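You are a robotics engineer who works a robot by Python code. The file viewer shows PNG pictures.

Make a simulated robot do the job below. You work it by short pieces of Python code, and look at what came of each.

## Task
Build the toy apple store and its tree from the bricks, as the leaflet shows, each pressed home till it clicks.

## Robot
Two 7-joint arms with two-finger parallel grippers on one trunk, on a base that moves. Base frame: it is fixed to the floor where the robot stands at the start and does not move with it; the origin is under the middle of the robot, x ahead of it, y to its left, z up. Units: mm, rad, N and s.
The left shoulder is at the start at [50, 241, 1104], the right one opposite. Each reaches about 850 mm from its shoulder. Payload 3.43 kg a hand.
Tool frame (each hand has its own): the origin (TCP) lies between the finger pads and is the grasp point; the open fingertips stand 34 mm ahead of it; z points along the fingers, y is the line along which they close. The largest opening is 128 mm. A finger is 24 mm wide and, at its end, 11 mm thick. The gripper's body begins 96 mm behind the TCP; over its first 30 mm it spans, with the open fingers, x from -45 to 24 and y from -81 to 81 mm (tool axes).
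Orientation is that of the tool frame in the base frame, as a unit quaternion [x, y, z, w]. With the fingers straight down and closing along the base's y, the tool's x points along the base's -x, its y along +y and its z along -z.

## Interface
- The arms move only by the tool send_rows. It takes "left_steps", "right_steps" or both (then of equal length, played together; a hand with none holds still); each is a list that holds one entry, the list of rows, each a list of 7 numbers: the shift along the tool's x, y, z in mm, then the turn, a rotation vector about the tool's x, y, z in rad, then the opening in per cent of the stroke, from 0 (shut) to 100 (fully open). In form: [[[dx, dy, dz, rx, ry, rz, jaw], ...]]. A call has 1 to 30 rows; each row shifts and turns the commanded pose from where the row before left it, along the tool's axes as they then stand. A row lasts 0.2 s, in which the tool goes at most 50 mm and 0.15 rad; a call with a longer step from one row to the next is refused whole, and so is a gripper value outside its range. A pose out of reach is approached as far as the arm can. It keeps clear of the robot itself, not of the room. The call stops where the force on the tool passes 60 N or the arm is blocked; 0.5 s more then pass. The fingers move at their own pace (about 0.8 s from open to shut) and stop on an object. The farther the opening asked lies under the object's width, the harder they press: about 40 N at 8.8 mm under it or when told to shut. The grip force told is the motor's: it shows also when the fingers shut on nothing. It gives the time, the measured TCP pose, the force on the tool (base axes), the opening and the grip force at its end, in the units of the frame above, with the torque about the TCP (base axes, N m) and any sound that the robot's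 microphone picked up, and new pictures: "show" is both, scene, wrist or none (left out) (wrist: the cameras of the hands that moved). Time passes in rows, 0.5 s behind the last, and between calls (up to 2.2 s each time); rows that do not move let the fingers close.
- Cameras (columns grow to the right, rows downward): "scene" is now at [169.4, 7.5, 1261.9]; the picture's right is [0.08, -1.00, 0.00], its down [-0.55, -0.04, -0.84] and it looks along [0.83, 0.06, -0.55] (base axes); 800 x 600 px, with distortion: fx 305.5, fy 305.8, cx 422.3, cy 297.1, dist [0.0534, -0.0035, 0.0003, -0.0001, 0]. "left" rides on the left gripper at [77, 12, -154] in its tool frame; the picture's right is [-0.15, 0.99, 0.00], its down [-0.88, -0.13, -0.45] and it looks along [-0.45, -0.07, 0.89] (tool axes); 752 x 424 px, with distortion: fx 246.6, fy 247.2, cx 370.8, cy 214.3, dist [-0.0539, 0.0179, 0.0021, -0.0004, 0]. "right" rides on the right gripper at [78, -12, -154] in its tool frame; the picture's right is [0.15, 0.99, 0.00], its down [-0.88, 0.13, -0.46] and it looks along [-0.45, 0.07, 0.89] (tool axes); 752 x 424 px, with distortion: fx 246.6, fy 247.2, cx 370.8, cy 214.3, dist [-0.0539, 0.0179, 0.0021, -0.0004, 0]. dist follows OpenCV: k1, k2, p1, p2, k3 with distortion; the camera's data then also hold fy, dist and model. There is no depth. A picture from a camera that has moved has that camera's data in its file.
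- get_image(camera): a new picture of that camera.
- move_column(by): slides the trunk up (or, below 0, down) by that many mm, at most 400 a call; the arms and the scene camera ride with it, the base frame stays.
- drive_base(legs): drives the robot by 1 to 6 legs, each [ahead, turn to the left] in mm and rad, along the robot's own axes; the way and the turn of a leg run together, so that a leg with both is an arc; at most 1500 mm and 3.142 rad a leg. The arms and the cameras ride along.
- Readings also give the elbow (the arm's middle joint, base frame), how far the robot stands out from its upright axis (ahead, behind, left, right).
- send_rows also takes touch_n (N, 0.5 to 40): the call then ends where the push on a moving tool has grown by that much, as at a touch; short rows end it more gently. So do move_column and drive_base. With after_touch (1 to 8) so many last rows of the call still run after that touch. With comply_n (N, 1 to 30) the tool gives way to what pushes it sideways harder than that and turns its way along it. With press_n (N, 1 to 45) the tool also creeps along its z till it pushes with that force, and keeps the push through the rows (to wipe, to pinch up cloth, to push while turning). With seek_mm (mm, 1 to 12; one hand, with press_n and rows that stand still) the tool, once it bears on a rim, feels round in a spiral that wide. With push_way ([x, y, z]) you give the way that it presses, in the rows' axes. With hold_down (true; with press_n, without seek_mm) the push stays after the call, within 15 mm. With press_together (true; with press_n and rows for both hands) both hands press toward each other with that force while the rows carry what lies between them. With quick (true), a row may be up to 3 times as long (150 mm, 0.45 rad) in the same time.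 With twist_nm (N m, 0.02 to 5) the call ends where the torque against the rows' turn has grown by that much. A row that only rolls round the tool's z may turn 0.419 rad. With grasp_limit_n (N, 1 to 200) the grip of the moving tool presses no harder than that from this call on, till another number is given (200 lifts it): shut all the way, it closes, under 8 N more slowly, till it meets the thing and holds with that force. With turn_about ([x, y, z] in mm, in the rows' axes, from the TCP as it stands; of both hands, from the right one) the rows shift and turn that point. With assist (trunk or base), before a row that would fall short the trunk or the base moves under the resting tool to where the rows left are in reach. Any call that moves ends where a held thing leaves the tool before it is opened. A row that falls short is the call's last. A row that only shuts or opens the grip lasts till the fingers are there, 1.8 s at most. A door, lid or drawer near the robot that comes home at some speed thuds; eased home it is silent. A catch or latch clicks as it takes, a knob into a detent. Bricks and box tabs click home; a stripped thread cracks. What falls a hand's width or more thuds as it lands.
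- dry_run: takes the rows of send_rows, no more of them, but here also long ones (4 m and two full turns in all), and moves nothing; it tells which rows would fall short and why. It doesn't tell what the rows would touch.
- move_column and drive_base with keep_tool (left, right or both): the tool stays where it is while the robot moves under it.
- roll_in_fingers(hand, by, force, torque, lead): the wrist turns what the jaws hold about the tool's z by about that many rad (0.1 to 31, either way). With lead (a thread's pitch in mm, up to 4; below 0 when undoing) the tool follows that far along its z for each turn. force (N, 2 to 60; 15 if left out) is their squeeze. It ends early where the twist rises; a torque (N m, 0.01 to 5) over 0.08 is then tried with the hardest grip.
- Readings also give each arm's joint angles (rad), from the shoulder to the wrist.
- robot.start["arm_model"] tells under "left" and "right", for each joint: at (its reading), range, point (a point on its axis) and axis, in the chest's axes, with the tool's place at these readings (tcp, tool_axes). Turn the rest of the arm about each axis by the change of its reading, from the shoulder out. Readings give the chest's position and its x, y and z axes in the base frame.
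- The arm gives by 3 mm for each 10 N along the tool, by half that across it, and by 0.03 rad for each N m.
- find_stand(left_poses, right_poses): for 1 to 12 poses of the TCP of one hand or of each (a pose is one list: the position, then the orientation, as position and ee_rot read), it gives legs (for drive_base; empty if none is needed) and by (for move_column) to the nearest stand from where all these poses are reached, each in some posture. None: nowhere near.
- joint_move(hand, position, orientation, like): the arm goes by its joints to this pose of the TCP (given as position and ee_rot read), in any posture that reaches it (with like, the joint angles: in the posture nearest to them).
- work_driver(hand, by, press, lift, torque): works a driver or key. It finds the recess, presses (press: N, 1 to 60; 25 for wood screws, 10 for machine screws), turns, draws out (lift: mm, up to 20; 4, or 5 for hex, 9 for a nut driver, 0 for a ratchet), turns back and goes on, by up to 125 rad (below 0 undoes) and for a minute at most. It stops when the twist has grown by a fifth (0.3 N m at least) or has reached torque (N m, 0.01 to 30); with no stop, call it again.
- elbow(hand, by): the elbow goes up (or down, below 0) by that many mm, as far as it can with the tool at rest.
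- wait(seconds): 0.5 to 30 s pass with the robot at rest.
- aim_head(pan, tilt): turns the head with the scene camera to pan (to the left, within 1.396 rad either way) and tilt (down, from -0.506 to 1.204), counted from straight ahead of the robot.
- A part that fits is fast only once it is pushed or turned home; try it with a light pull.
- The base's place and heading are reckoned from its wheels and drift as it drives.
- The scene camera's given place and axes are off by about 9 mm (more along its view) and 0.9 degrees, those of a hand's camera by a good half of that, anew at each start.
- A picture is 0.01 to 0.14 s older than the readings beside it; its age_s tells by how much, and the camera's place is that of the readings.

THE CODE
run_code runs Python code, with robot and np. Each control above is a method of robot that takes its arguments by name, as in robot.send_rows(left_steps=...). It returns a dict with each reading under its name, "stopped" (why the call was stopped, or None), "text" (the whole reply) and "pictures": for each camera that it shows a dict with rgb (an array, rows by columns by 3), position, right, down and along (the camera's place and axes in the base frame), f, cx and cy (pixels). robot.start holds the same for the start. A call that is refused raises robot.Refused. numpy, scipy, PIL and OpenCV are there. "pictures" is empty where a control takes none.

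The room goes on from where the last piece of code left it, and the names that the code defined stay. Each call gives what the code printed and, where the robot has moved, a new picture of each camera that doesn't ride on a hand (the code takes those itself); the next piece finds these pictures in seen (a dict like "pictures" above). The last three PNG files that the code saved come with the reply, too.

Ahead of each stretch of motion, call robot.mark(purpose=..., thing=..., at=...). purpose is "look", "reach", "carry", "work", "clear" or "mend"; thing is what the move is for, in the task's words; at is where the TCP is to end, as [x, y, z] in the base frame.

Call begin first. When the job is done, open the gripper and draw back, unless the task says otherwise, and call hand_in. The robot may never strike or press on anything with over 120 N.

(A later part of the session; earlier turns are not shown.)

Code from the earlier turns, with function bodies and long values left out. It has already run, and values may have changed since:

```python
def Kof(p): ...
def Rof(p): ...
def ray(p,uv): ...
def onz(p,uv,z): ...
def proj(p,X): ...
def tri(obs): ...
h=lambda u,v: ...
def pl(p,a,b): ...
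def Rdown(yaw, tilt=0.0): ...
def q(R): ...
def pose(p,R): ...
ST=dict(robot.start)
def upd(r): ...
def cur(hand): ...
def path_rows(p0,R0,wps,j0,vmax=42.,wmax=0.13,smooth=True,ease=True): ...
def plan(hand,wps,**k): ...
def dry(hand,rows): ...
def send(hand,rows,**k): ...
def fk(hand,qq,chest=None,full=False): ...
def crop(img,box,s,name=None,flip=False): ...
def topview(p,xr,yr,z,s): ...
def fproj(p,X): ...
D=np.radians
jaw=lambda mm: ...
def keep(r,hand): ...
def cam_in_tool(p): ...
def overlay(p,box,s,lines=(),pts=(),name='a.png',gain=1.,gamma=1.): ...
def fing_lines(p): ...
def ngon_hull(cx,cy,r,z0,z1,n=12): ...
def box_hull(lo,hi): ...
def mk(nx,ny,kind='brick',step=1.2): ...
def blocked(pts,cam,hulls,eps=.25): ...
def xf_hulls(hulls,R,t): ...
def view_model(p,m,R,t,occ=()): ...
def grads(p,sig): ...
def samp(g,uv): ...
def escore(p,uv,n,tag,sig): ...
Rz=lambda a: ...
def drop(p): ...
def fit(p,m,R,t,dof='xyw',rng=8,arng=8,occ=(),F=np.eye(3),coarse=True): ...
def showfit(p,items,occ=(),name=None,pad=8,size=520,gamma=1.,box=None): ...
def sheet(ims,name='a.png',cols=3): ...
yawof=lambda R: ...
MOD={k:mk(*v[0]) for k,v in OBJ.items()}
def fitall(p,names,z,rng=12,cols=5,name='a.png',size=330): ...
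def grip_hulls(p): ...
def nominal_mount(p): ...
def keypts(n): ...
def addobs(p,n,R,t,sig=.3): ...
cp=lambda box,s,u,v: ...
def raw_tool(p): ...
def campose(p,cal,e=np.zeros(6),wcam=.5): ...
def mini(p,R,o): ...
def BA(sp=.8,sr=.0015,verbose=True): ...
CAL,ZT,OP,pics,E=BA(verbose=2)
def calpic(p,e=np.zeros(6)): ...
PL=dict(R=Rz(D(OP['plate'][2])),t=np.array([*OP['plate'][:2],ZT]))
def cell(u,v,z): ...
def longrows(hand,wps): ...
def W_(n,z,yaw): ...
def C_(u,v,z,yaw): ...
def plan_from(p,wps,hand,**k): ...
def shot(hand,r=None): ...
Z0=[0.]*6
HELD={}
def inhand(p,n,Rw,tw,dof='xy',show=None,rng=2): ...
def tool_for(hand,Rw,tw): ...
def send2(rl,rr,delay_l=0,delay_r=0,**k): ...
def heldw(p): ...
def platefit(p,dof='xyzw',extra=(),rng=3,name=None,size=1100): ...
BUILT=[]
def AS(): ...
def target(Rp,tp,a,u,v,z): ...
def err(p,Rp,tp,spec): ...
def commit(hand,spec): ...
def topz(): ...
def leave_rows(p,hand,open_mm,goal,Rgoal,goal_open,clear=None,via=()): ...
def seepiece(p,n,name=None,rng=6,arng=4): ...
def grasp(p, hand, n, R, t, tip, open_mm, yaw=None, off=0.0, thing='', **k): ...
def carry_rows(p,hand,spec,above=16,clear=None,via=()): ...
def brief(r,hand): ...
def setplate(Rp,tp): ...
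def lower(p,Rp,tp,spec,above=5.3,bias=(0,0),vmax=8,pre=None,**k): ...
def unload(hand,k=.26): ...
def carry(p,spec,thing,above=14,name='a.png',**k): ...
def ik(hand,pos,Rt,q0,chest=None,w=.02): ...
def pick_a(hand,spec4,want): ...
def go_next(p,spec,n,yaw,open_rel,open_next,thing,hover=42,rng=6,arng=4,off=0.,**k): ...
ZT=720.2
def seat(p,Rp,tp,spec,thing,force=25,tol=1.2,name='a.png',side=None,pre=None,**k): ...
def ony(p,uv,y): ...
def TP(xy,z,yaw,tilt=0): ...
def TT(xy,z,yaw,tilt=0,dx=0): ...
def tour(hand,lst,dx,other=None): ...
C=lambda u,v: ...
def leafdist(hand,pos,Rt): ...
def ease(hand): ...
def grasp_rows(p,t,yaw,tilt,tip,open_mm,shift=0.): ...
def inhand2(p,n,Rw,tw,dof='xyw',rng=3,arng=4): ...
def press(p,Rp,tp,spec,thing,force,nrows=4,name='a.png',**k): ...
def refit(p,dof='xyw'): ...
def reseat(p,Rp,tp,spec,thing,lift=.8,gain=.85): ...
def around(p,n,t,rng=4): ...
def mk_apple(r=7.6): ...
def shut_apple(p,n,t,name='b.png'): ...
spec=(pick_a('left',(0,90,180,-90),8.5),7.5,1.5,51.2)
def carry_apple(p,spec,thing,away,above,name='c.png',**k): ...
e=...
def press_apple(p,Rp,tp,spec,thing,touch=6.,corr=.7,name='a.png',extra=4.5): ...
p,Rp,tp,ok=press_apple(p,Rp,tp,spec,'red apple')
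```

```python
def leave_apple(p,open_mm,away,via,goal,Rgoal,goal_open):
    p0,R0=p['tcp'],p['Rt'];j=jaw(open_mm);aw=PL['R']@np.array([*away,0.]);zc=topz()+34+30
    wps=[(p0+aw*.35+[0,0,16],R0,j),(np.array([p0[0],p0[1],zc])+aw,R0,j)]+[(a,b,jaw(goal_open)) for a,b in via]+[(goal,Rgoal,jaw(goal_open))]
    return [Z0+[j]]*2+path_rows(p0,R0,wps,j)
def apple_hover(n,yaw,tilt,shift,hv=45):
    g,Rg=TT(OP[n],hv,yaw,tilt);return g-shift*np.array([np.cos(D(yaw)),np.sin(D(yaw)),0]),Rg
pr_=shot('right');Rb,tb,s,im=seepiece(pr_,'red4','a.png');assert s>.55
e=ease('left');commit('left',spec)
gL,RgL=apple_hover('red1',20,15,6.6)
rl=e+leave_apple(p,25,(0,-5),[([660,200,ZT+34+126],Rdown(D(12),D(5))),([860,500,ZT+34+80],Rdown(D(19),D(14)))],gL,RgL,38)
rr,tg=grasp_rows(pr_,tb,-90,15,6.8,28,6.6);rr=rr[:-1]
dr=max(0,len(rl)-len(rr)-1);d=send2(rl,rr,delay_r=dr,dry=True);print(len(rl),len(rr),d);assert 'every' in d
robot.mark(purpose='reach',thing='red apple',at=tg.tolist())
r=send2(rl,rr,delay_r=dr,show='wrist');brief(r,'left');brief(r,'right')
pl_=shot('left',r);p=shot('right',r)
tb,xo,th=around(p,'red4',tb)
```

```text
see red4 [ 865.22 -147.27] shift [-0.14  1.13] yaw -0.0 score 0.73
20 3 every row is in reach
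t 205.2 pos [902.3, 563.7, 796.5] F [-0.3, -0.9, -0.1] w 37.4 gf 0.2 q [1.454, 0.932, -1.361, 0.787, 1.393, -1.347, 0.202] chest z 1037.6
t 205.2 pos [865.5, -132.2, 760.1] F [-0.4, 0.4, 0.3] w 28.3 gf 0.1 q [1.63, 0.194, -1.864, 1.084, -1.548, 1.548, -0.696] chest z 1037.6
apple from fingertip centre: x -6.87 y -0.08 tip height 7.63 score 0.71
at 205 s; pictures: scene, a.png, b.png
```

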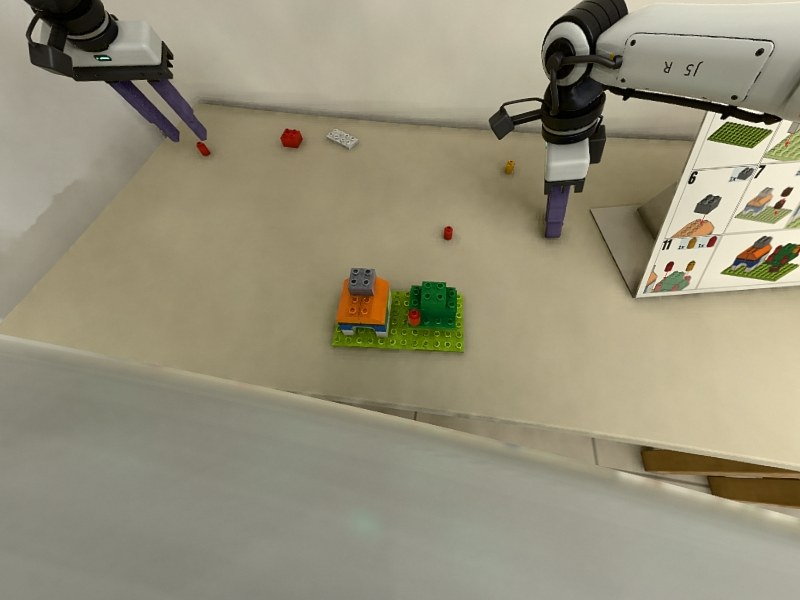

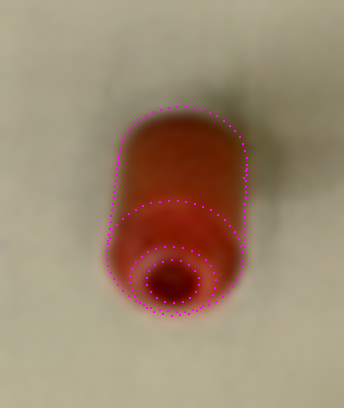

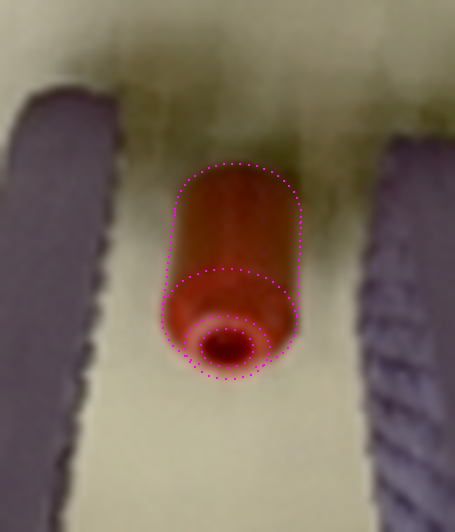

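```python
p=shut_apple(p,'red4',tb)
assert 12<ST['right_grip_width']<17
spec=(pick_a('right',(0,90,180,-90),-171.5),10.5,4.5,51.2)
p,Rp,tp=carry_apple(p,spec,'red apple',(0,3),44)
```

```text
t 206.1 pos [865.5, -131.9, 760.1] F [0.2, -1.1, 0.8] w 14.5 gf 40.3 q [1.63, 0.188, -1.868, 1.082, -1.552, 1.552, -0.693] chest z 1037.6
before [-4.7  -0.33 43.13] after [-4.66 -0.33 43.11] score 0.61
place yaw -171.1 a -90
14 rows every row is in reach
t 209.4 pos [686.9, 17.9, 857.0] F [0.3, -0.1, -0.6] w 14.5 gf 40.1 q [1.813, 0.124, -1.726, 1.473, -1.075, 1.571, 1.15] chest z 1038.8
plate shift [ 0.02  1.57 -0.07] turn [0.   0.   0.27] score 0.64
brick off target (u,v,z) [ 0.38  1.67 45.5 ] deg [ 0.16  0.34 -0.33]
at 209 s; pictures: scene, b.png, c.png
```

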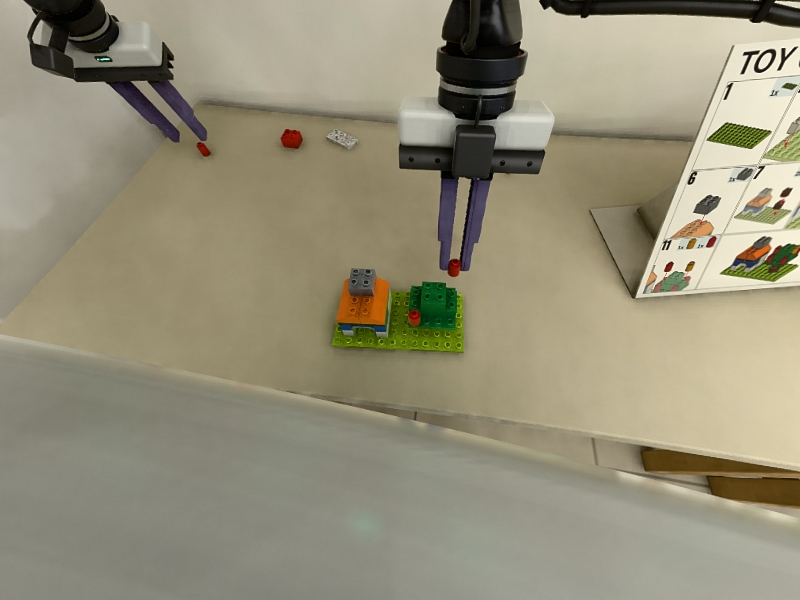

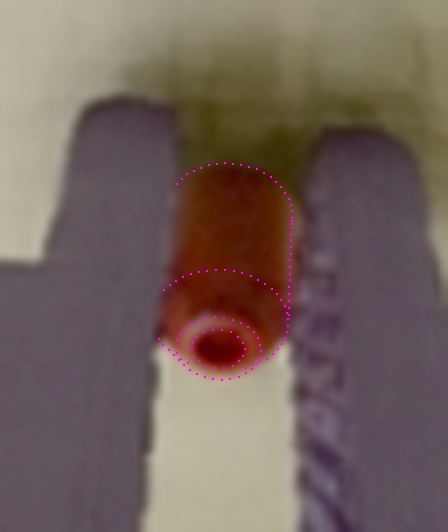

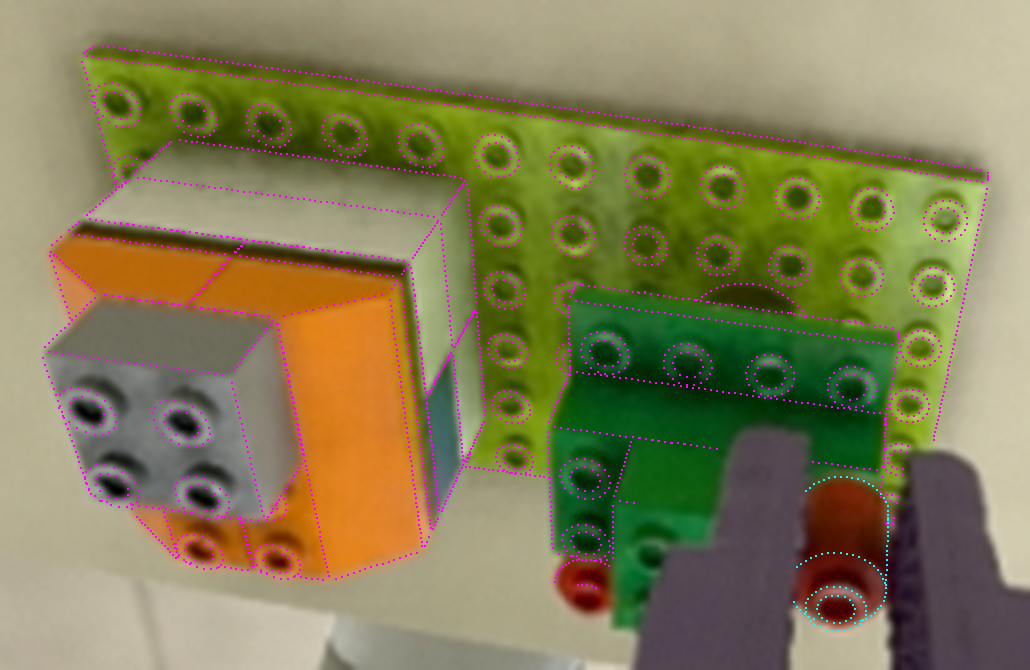

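```python
def seat_apple(p,Rp,tp,spec,thing,away):
    hand=p['cam'];aw=np.array(away,float)
    robot.mark(purpose='carry',thing=thing,at=tool_for(hand,*target(Rp,tp,*spec))[0].tolist())
    p,Rp,tp,e,a=lower(p,Rp,tp,spec,above=6.2,bias=.4*aw,pre=1.8*aw,vmax=10)
    if np.hypot(*e[:2])>1.1: p,Rp,tp,e,a=lower(p,Rp,tp,spec,above=5.4,bias=np.array(e[:2])*.15)
    if np.hypot(*e[:2])>1.3: print('NOT PRESSED');return p,Rp,tp,False
    return press_apple(p,Rp,tp,spec,thing)
p,Rp,tp,ok=seat_apple(p,Rp,tp,spec,'red apple',(0,1));print(ok)
```

```text
lowered None [-0.3, 0.3, 0.2]
plate shift [-0.24  1.04  0.7 ] turn [0.   0.   0.18] score 0.66
brick off target (u,v,z) [0.13 0.55 4.81] deg [ 0.05  0.33 -0.19]
brick off target (u,v,z) [0.13 0.55 4.81] deg [ 0.05  0.33 -0.19]
13 rows
t 212.6 pos [686.6, 16.4, 816.5] F [-0.3, -0.9, 0.4] w 14.5 gf 40.2 q [1.747, 0.12, -1.773, 1.491, -1.134, 1.503, 1.152] chest z 1038.7
   > stopped in row 7 (right hand): the force on the tool changed by as much as was asked; the commanded pose now lies on the row's line, as far along as the tool got
plate shift [0.09 1.   1.04] turn [0.   0.   0.27] score 0.64
brick off target (u,v,z) [0.27 0.48 3.25] deg [ 0.21  0.42 -0.34]
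False
at 213 s; pictures: scene, a.png
```

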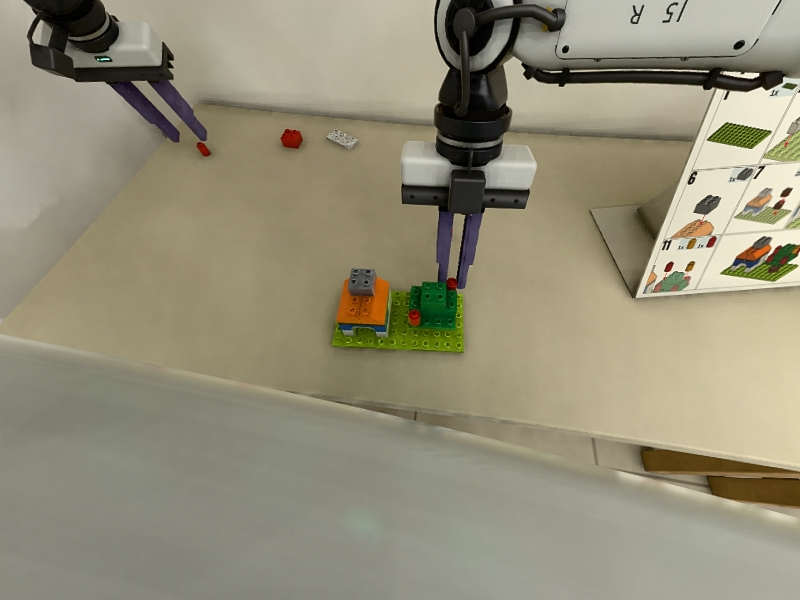

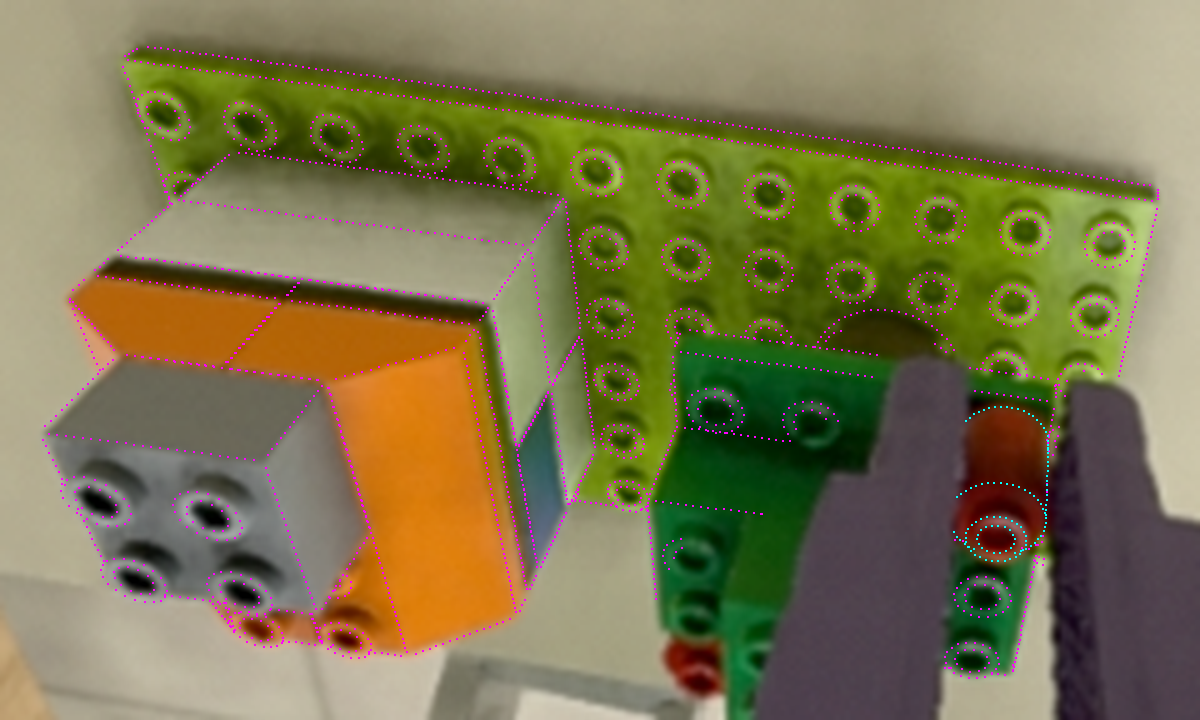

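```python
def fix_depth(p,Rp,tp,spec,true_h=4.4):
    hand=p['cam'];e,a=err(p,Rp,tp,spec);m,R,t=heldw(p);c=t+[0,0,10];d=p['position']-c;d/=d[2]
    n,Rr,tr=HELD[hand];HELD[hand]=(n,Rr,tr+p['Rt'].T@(d*(true_h-e[2])));return err(p,Rp,tp,spec)
fix_depth(p,Rp,tp,spec)
p,Rp,tp,e=reseat(p,Rp,tp,spec,'red apple',lift=.8,gain=.9)
if np.hypot(*e[:2])<1.:
    p,Rp,tp,ok=press_apple(p,Rp,tp,spec,'red apple');print(ok)
```

```text
brick off target (u,v,z) [0.27 0.48 3.25] deg [ 0.21  0.42 -0.34]
brick off target (u,v,z) [0.21 1.45 4.4 ] deg [ 0.21  0.42 -0.34]
brick off target (u,v,z) [0.21 1.45 4.4 ] deg [ 0.21  0.42 -0.34]
[-0.4, 0.4, 0.4]
plate shift [0.5  0.17 0.51] turn [ 0.    0.   -0.03] score 0.64
brick off target (u,v,z) [-0.7  -0.84  5.65] deg [ 0.28  0.42 -0.31]
at 213 s; pictures: scene
```

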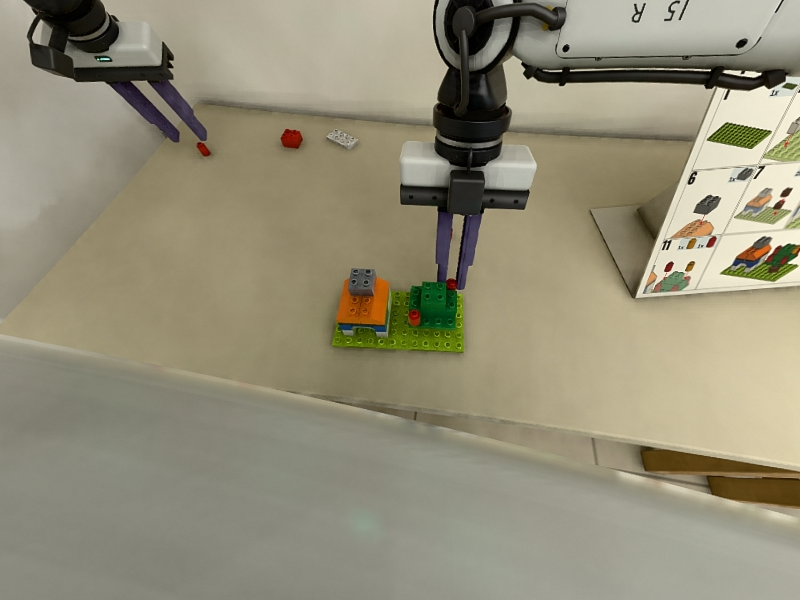

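```python
n0,Rr,tr=HELD['right'];HELD['right']=(n0,Rr,tr+p['Rt'].T@(Rp@np.array([0,.5,0])))
p,Rp,tp,ok=press_apple(p,Rp,tp,spec,'red apple',corr=.6);print(ok)
```

```text
brick off target (u,v,z) [-0.7  -0.34  5.65] deg [ 0.28  0.42 -0.31]
13 rows
t 214.7 pos [683.6, 16.5, 816.2] F [-0.6, -0.5, -0.4] w 14.5 gf 40.4 q [1.747, 0.122, -1.773, 1.496, -1.134, 1.503, 1.155] chest z 1038.7
   > stopped in row 5 (right hand): the force on the tool changed by as much as was asked; the commanded pose now lies on the row's line, as far along as the tool got
plate shift [-0.19  0.12  0.83] turn [ 0.    0.   -0.24] score 0.64
brick off target (u,v,z) [0.02 0.78 4.46] deg [ 0.18  0.31 -0.2 ]
False
at 215 s; pictures: scene, a.png
```

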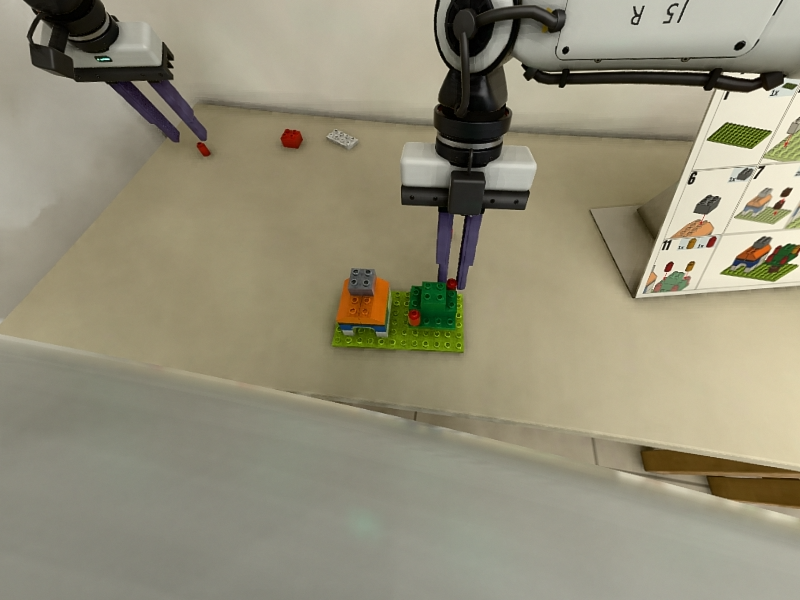

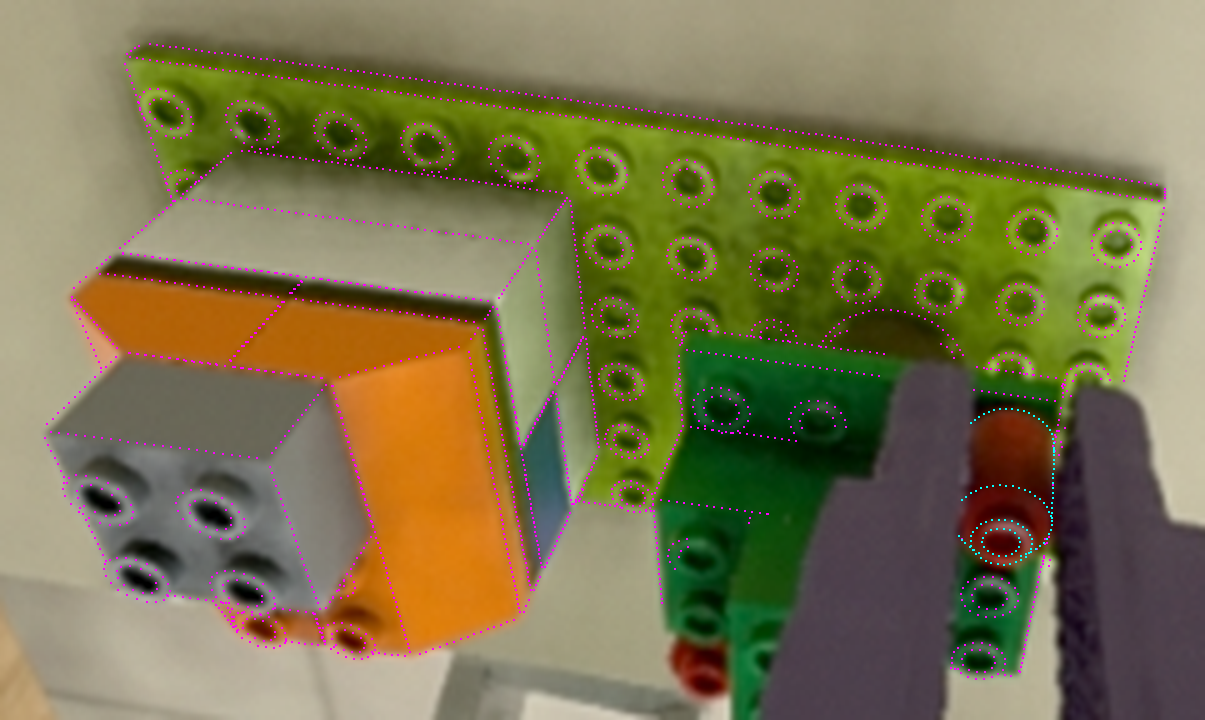

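```python
Sn=robot.get_image(camera='scene')['pictures']['scene'];Sn['cam']='scene';calpic(Sn)
gh=grip_hulls(p)
Rs,ts,s=fit(Sn,AS(),PL['R'],PL['t'],'xyzw',rng=5,arng=0,occ=gh);print(ts-PL['t'],s)
def tree_model():
    parts=[(MOD[n],Rz(D(a)),np.array([(u-6)*16.,(v-3)*16.,z])) for n,a,u,v,z in BUILT if u>6 and z>40]
    m=AS();k=(m['pts'][:,0]>10)&(m['pts'][:,2]>44);return dict(m,pts=m['pts'][k],tan=m['tan'][k],tag=m['tag'][k])
def two_view(p,Rp,tp,Sn,Rs,ts,spec):
    n=HELD[p['cam']][0];m=MOD[n];rays=[];ims=[]
    for pic,Rq,tq in[(p,Rp,tp),(Sn,Rs,ts)]:
        oc=xf_hulls(AS()['hulls'],Rq,tq);Rw,tw=target(Rq,tq,*spec)
        R,t,s=fit(pic,m,Rw,tw+[0,0,4.4],'xy',rng=3,occ=oc);e=Rq.T@(t-tw);d=Rq.T@(pic['position']-t);d/=d[2]
        print(pic['cam'],'at height 4.4:',e,'per mm up',d[:2],round(s,2));rays.append((e,d))
        ims.append(showfit(pic,[(m,R,t),(tree_model(),Rq,tq)],size=800,pad=4,gamma=.65))
    (e1,d1),(e2,d2)=rays;dz=np.linalg.lstsq((d1-d2)[:2,None],(e2-e1)[:2],rcond=None)[0][0];print('both',e1+dz*d1,e2+dz*d2)
    sheet(ims,'a.png')
hm=heldw(p);occ=xf_hulls(hm[0]['hulls'],hm[1],hm[2])
Rt_,tt_,s=fit(p,tree_model(),Rp,tp,'xy',coarse=False,occ=occ);print('tree vs all',Rp.T@(tt_-tp))
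Rs2,ts2,s=fit(Sn,tree_model(),Rs,ts,'xy',coarse=False,occ=gh+occ);print('tree vs all (scene)',Rs.T@(ts2-ts))
two_view(p,Rp,tp,Sn,Rs,ts,spec)
```

```text
[-0.4  -0.78 -0.61] 0.6537364001425777
tree vs all [ 0.12 -0.34  0.  ]
tree vs all (scene) [-0.11 -0.39  0.  ]
right at height 4.4: [1.02 0.31 4.4 ] per mm up [-0.06  0.8 ] 0.66
scene at height 4.4: [-1.05  1.26  4.4 ] per mm up [-0.08 -0.6 ] 0.66
both [0.98 0.84 5.06] [-1.1   0.87  5.06]
at 215 s; pictures: a.png
```

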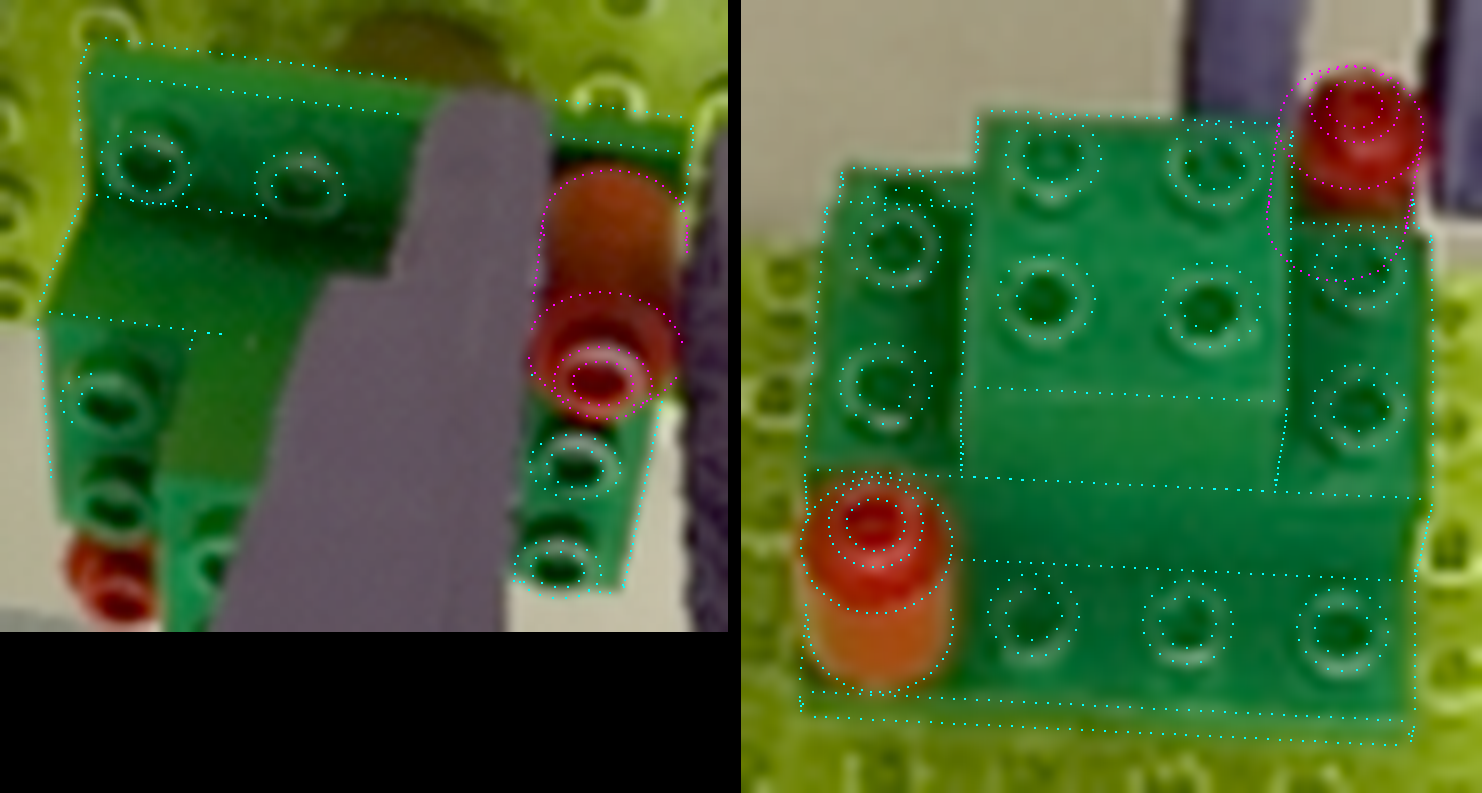

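```python
def guided(p,Rp,tp,spec,thing,shift,drift,lift=.8,depth=4.5,touch=6.,purpose='mend'):
    hand=p['cam'];T=lambda u,v,z:[*map(float,p['Rt'].T@(Rp@np.array([u,v,z]))),0,0,0,0.]
    rows=([T(0,0,lift)] if lift else [])+[T(shift[0],shift[1],0),T(0,0,0)];tot=0;D_=depth+lift
    while tot<D_-1.5: rows.append(T(drift[0],drift[1],-1.));tot+=1
    while tot<D_+4.5: rows.append(T(0,0,-.65));tot+=.65
    robot.mark(purpose=purpose,thing=thing,at=tool_for(hand,*target(Rp,tp,*spec))[0].tolist())
    r=send(hand,rows,touch_n=touch,show='wrist');print(len(rows),'rows');brief(r,hand)
    p=shot(hand,r);Rp,tp=platefit(p,name='a.png',rng=2,size=1300);e,a=err(p,Rp,tp,spec);setplate(Rp,tp)
    return p,Rp,tp,('click' in r['text'].split('heard:')[-1] if 'heard:' in r['text'] else False)
p,Rp,tp,ok=guided(p,Rp,tp,spec,'red apple',(-.35,-1.2),(0,-.12));print(ok)
```

```text
16 rows
t 217.8 pos [682.0, 15.9, 811.7] F [0.6, -0.6, 0.7] w 14.5 gf 39.8 q [1.742, 0.124, -1.777, 1.508, -1.141, 1.492, 1.162] chest z 1038.7
   > heard: click
   > stopped in row 13 (right hand): the force on the tool changed by as much as was asked; the commanded pose now lies on the row's line, as far along as the tool got
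plate shift [-1.57 -0.43  0.74] turn [ 0.    0.   -0.59] score 0.64
brick off target (u,v,z) [-0.25  0.22  0.37] deg [0.17 0.25 0.39]
True
at 218 s; pictures: scene, a.png
```

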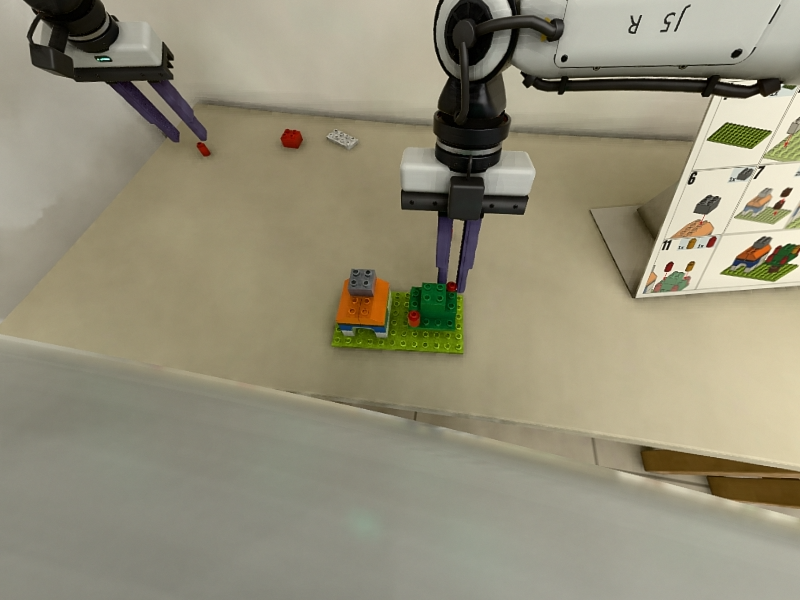

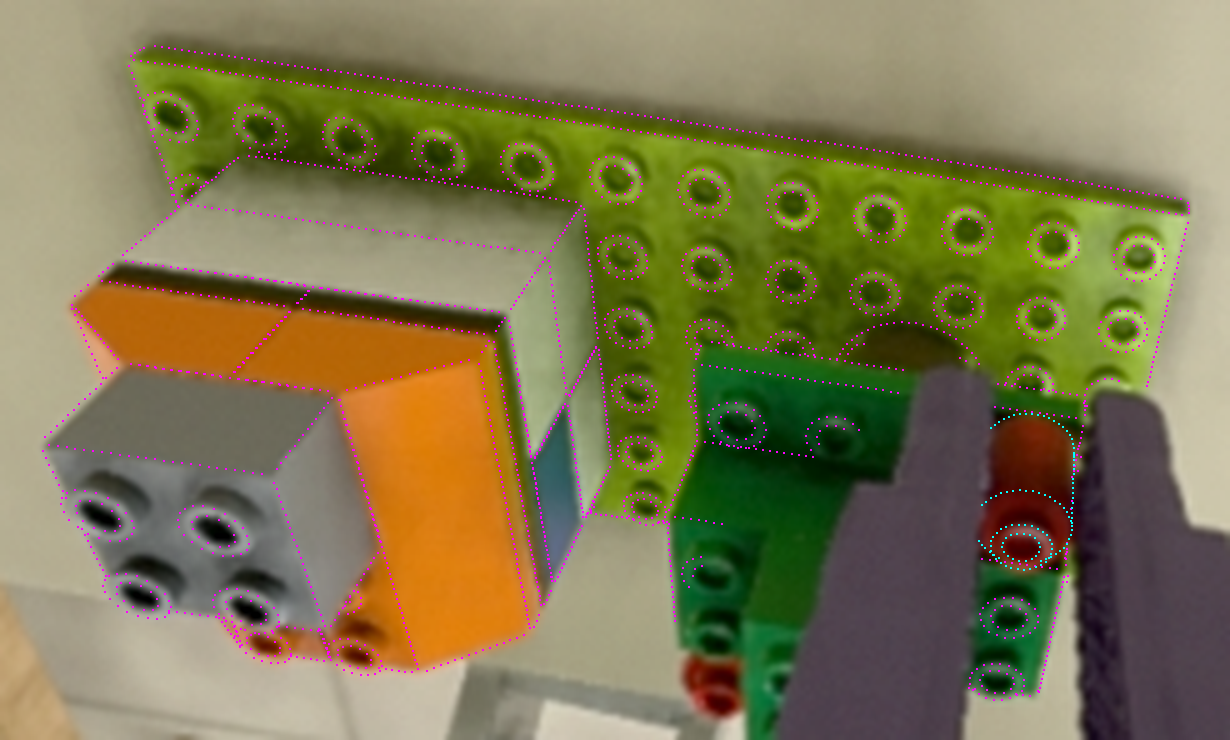

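```python
pl_=shot('left');Ra,ta,s,im=seepiece(pl_,'red1','a.png');assert s>.55
e=ease('right');commit('right',spec)
gR,RgR=apple_hover('yel',-164,-20,-6.3)
rr=e+leave_apple(p,25,(0,9),[([790,5,ZT+34+112],Rdown(D(-169),D(2))),([945,-52,ZT+34+72],Rdown(D(-164),D(-18)))],gR,RgR,38)
rl,tg=grasp_rows(pl_,ta,20,15,6.8,28,6.6);rl=rl[:-1]
dl=max(0,len(rr)-len(rl)-1);d=send2(rl,rr,delay_l=dl,dry=True);print(len(rl),len(rr),d,leafdist('right',gR,RgR));assert 'every' in d
robot.mark(purpose='reach',thing='red apple',at=tg.tolist())
r=send2(rl,rr,delay_l=dl,show='wrist');brief(r,'left');brief(r,'right')
p=shot('left',r);pr_=shot('right',r)
ta,xo,th=around(p,'red1',ta)
```

```text
see red1 [919.51 568.3 ] shift [-0.39  0.95] yaw -0.0 score 0.71
4 13 every row is in reach [(np.float64(0.0), np.float64(106.0), [662.0, -249.0, 1013.0]), (np.float64(0.0), np.float64(106.0), [662.0, -250.0, 1019.0]), (np.float64(0.0), np.float64(106.0), [663.0, -250.0, 1025.0])]
t 221.3 pos [905.0, 563.9, 760.6] F [0.2, -0.1, 0.1] w 32.0 gf 0.0 q [1.379, 0.911, -1.351, 0.752, 1.395, -1.271, 0.194] chest z 1038.7
t 221.3 pos [990.2, -58.2, 796.1] F [-0.1, 0.2, -0.9] w 38.1 gf 0.1 q [1.613, 0.079, -1.785, 0.744, -1.52, 1.134, 0.403] chest z 1038.7
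apple from fingertip centre: x -7.21 y -0.57 tip height 6.8 score 0.65
at 221 s; pictures: scene, a.png, b.png
```

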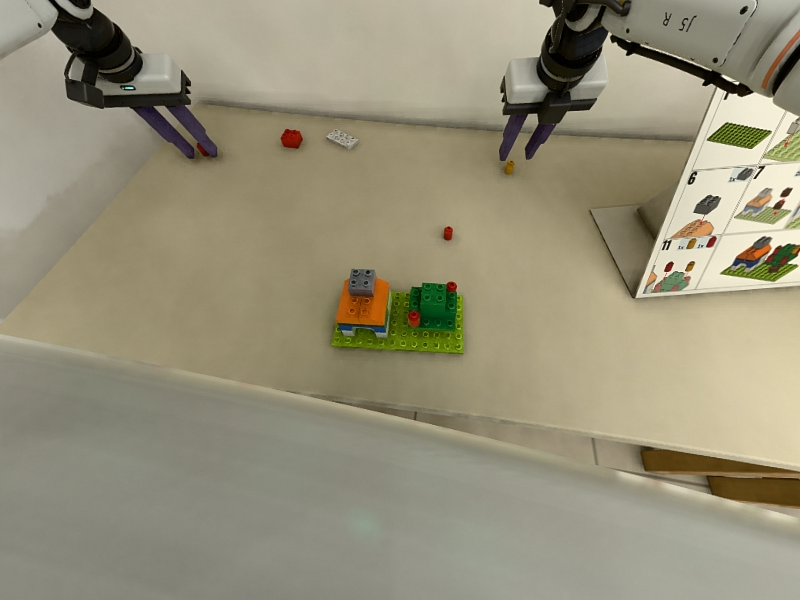

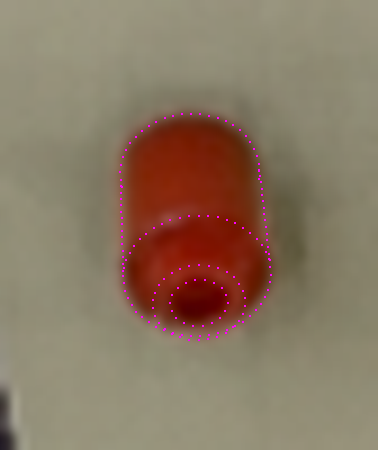

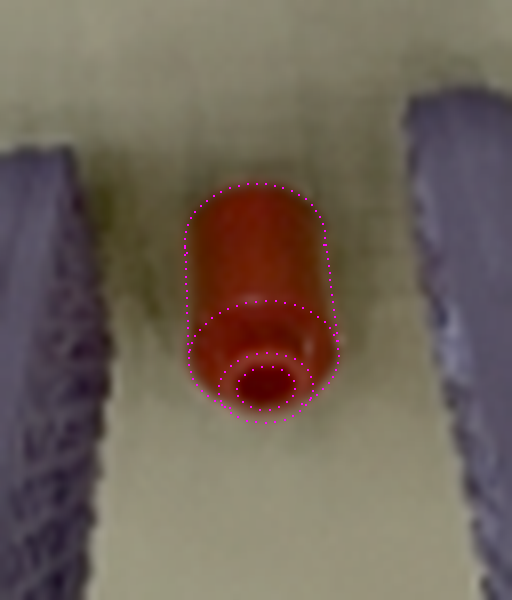

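```python
p=shut_apple(p,'red1',ta)
assert 12<ST['left_grip_width']<17
spec=(pick_a('left',(0,90,180,-90),8.5),10.5,1.5,51.2)
sp=(spec[0],10.5,1.5-3/16,51.2);rows,tg=carry_rows(p,'left',sp,above=44)
rows2=rows+[[*map(float,Rdown(D(8.5),D(15)).T@[0,0,-25.]),0,0,0,0.]]*2
print(len(rows),tg,dry('left',rows2))
```

```text
t 221.9 pos [904.9, 564.0, 760.6] F [1.6, 0.2, 0.9] w 14.3 gf 39.9 q [1.379, 0.911, -1.351, 0.754, 1.395, -1.272, 0.194] chest z 1038.7
before [-5.18  0.   42.45] after [-4.71 -0.   42.32] score 0.58
place yaw 8.4 a 90
18 [600.48   4.75 855.02] every row is in reach
at 222 s; pictures: scene, b.png
```

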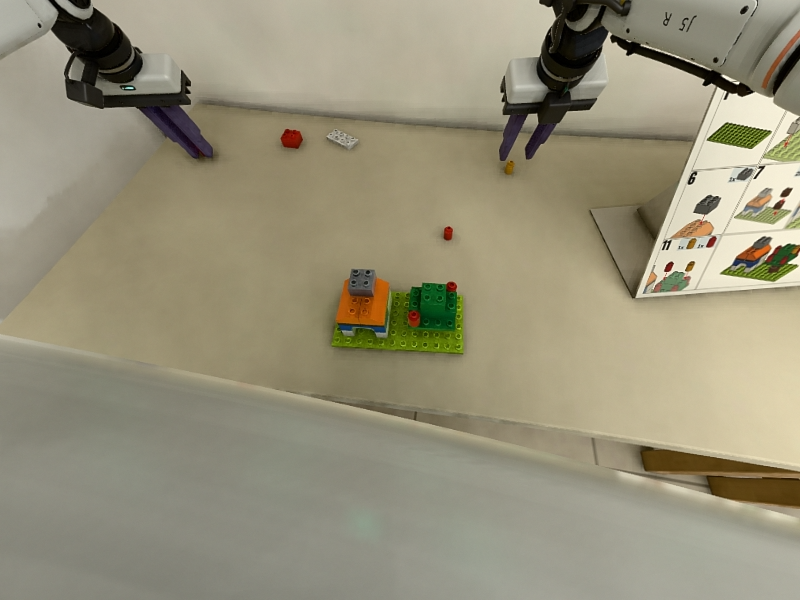

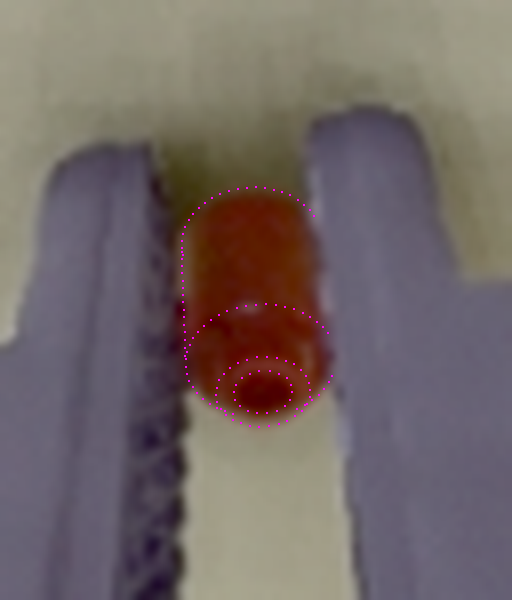

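```python
p,Rp,tp=carry_apple(p,spec,'red apple',(0,-3),44)
e,a=err(p,Rp,tp,spec)
if np.abs(e[:2]).max()<8 and e[2]>36:
    robot.mark(purpose='carry',thing='red apple',at=tool_for('left',*target(Rp,tp,*spec))[0].tolist())
    p,Rp,tp,e,a=lower(p,Rp,tp,spec,above=6.5,bias=(0,-.4),pre=(0,-2.),vmax=10)
    platefit(p,name='a.png',rng=1,size=1200)
```

```text
18 rows every row is in reach
t 225.9 pos [601.8, 7.4, 856.7] F [-0.4, 0.6, 0.4] w 14.3 gf 40.3 q [1.712, 0.176, -1.503, 2.21, 1.518, -1.709, 2.173] chest z 1038.8
plate shift [ 0.78 -1.12  0.29] turn [0.   0.   0.04] score 0.63
brick off target (u,v,z) [-1.76 -2.53 45.53] deg [ 0.03 -0.33 -0.01]
brick off target (u,v,z) [-1.76 -2.53 45.53] deg [ 0.03 -0.33 -0.01]
lowered None [-0.1, -0.2, 1.6]
plate shift [ 0.93 -0.72 -1.47] turn [ 0.    0.   -0.08] score 0.64
brick off target (u,v,z) [ 0.63 -0.79  6.64] deg [ 0.   -0.13  0.01]
plate shift [ 0.93 -0.72 -1.47] turn [ 0.    0.   -0.08] score 0.64
at 227 s; pictures: scene, c.png, a.png
```

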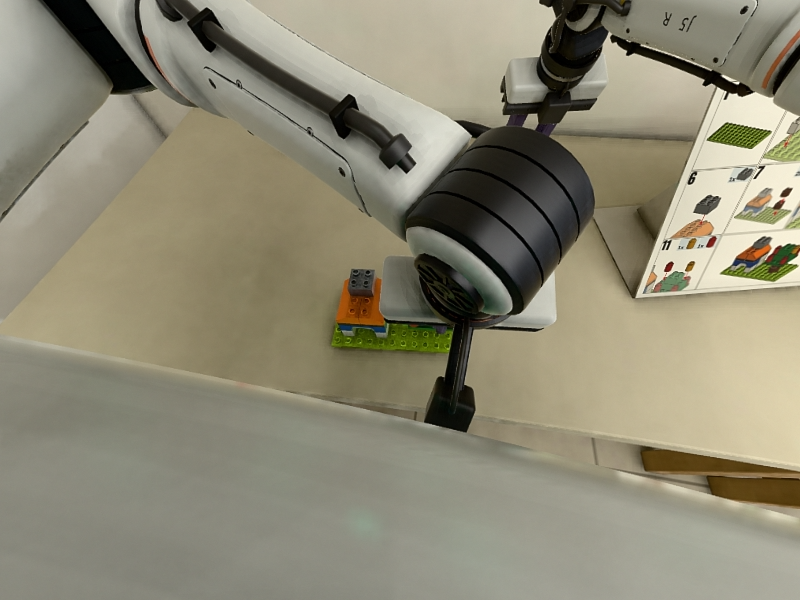

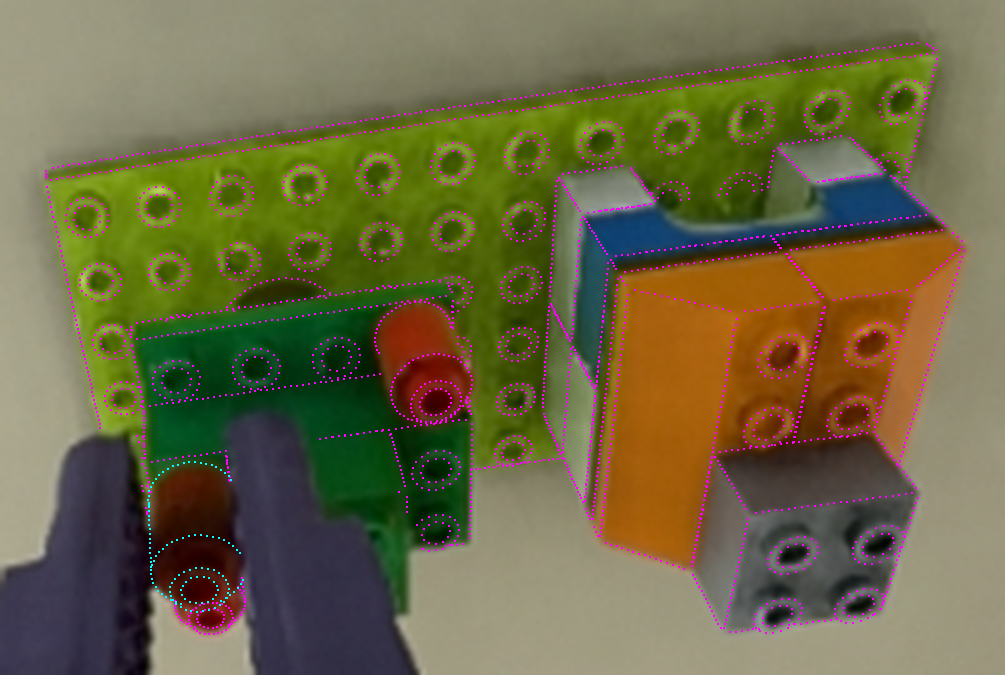

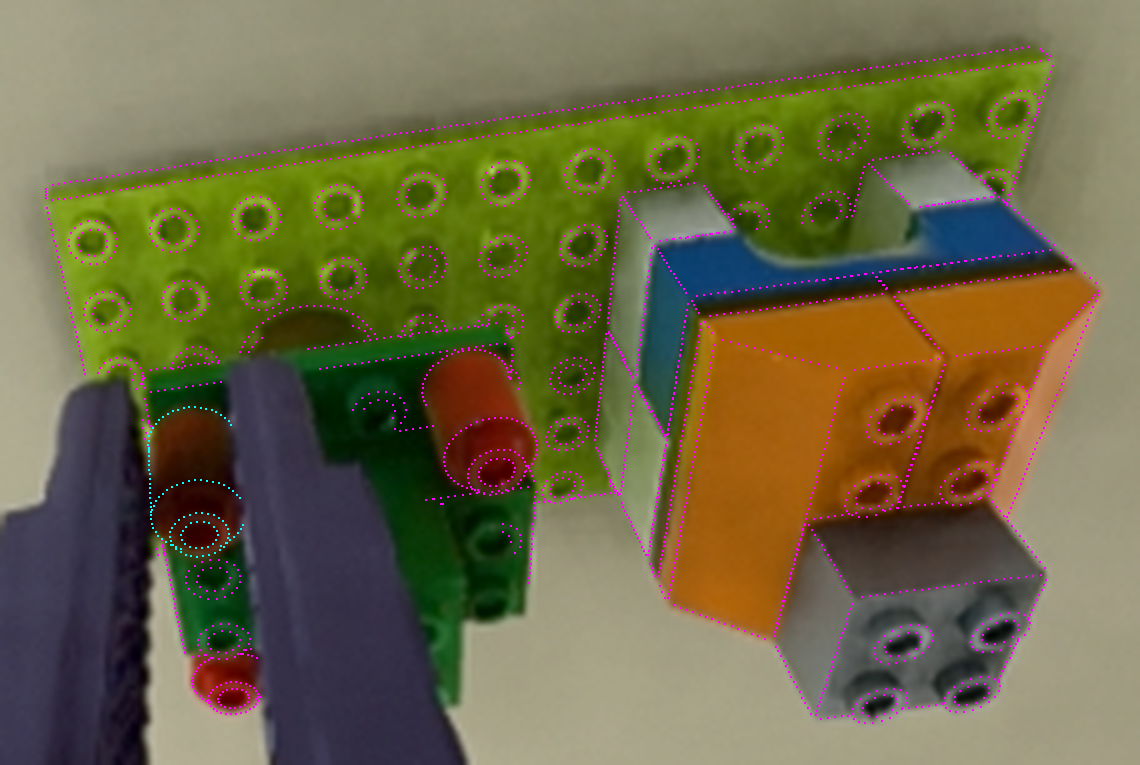

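```python
p,Rp,tp,ok=guided(p,Rp,tp,spec,'red apple',(-e[0]*.85,-e[1]+.3),(0,.08),lift=0,depth=e[2],purpose='work');print(ok)
```

```text
16 rows
t 230.8 pos [605.1, 4.2, 811.3] F [-0.3, 0.1, 1.2] w 14.3 gf 39.8 q [1.648, 0.168, -1.623, 2.208, 1.389, -1.642, 2.185] chest z 1039.2
   > heard: click
   > stopped in row 14 (left hand): the force on the tool changed by as much as was asked; the commanded pose now lies on the row's line, as far along as the tool got
plate shift [ 2.21 -1.83 -0.6 ] turn [0.   0.   0.73] score 0.63
brick off target (u,v,z) [-0.02 -0.95  0.47] deg [ 0.16 -0.18 -0.72]
True
at 231 s; pictures: scene, a.png
```

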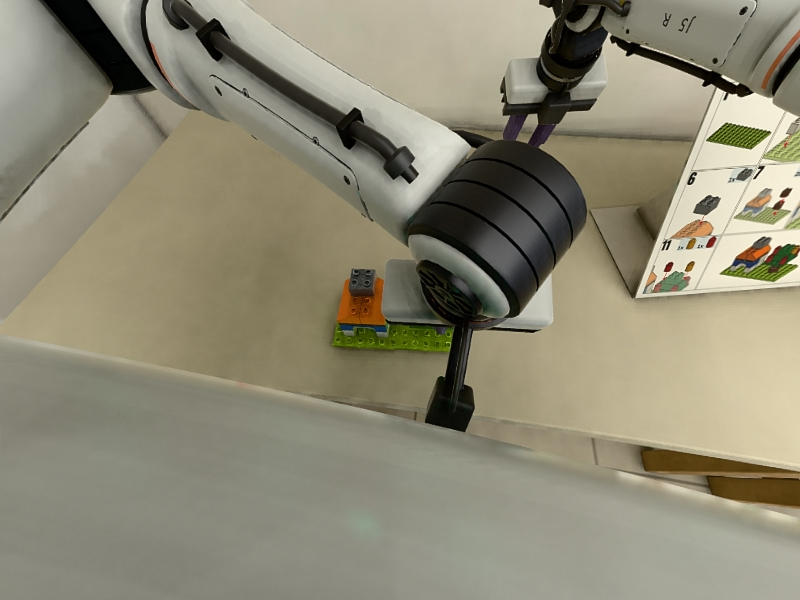

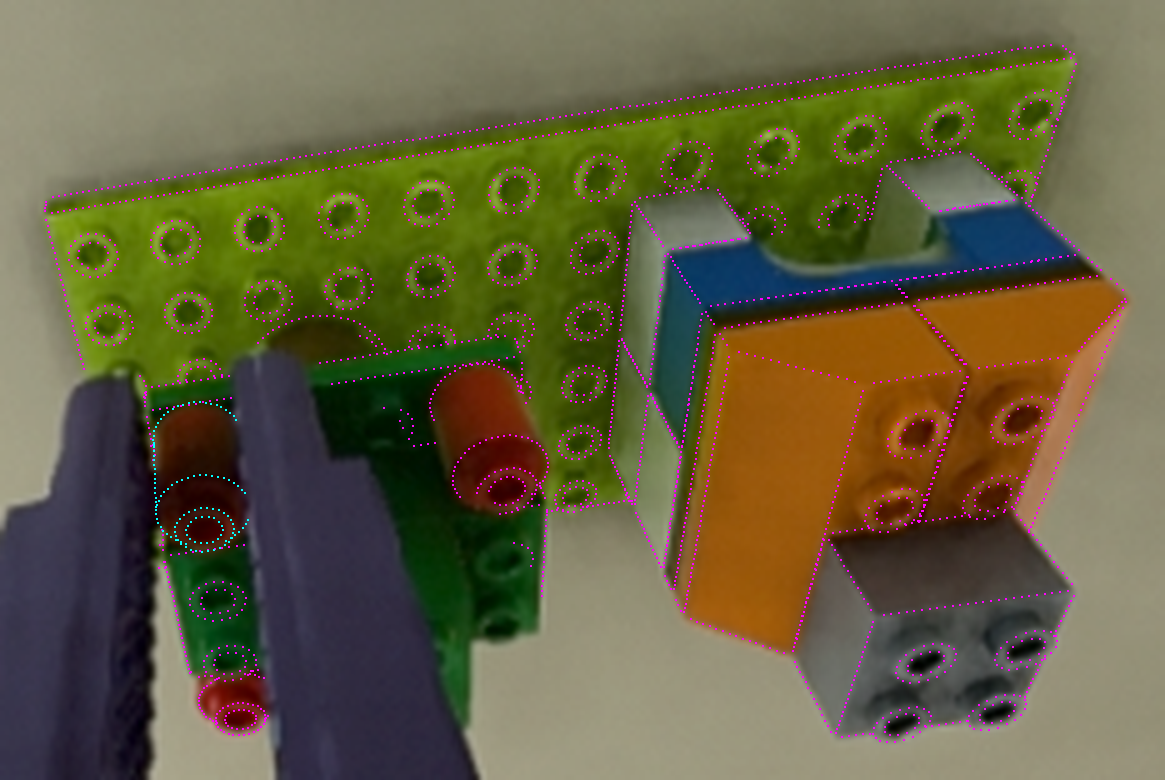

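```python
pr_=shot('right');Rb,tb,s,im=seepiece(pr_,'yel','a.png');assert s>.55
e=ease('left');commit('left',spec)
gL=np.array([700,420,905.]);RgL=Rdown(D(-20))
rl=e+leave_apple(p,25,(0,-7),[([625,170,ZT+34+142],Rdown(D(0),D(7)))],gL,RgL,70)
rl[-1][6]=100.;rl[-2][6]=92.;rl[-3][6]=80.;rl[-4][6]=68.
rr,tg=grasp_rows(pr_,tb,-164,-20,6.6,28,-6.3);rr=rr[:-1]
dr=max(0,len(rl)-len(rr)-1);d=send2(rl,rr,delay_r=dr,dry=True);print(len(rl),len(rr),d);assert 'every' in d
robot.mark(purpose='reach',thing='yellow apple',at=tg.tolist())
r=send2(rl,rr,delay_r=dr,show='wrist');brief(r,'left');brief(r,'right')
p=shot('right',r)
tb,xo,th=around(p,'yel',tb)
```

```text
see yel [1007.25  -52.98] shift [0.89 1.45] yaw 0.0 score 0.66
15 4 every row is in reach
t 234.8 pos [698.0, 421.5, 904.9] F [0.6, 0.2, -0.5] w 127.6 gf 0.1 q [1.592, 1.347, -1.258, 1.822, 1.663, -1.894, 0.141] chest z 1036.6
t 234.8 pos [989.3, -57.6, 758.9] F [0.2, -0.1, -0.5] w 27.8 gf 0.0 q [1.553, 0.065, -1.799, 0.717, -1.541, 1.079, 0.401] chest z 1036.6
apple from fingertip centre: x 6.8 y 0.35 tip height 6.73 score 0.66
at 235 s; pictures: scene, a.png, b.png
```

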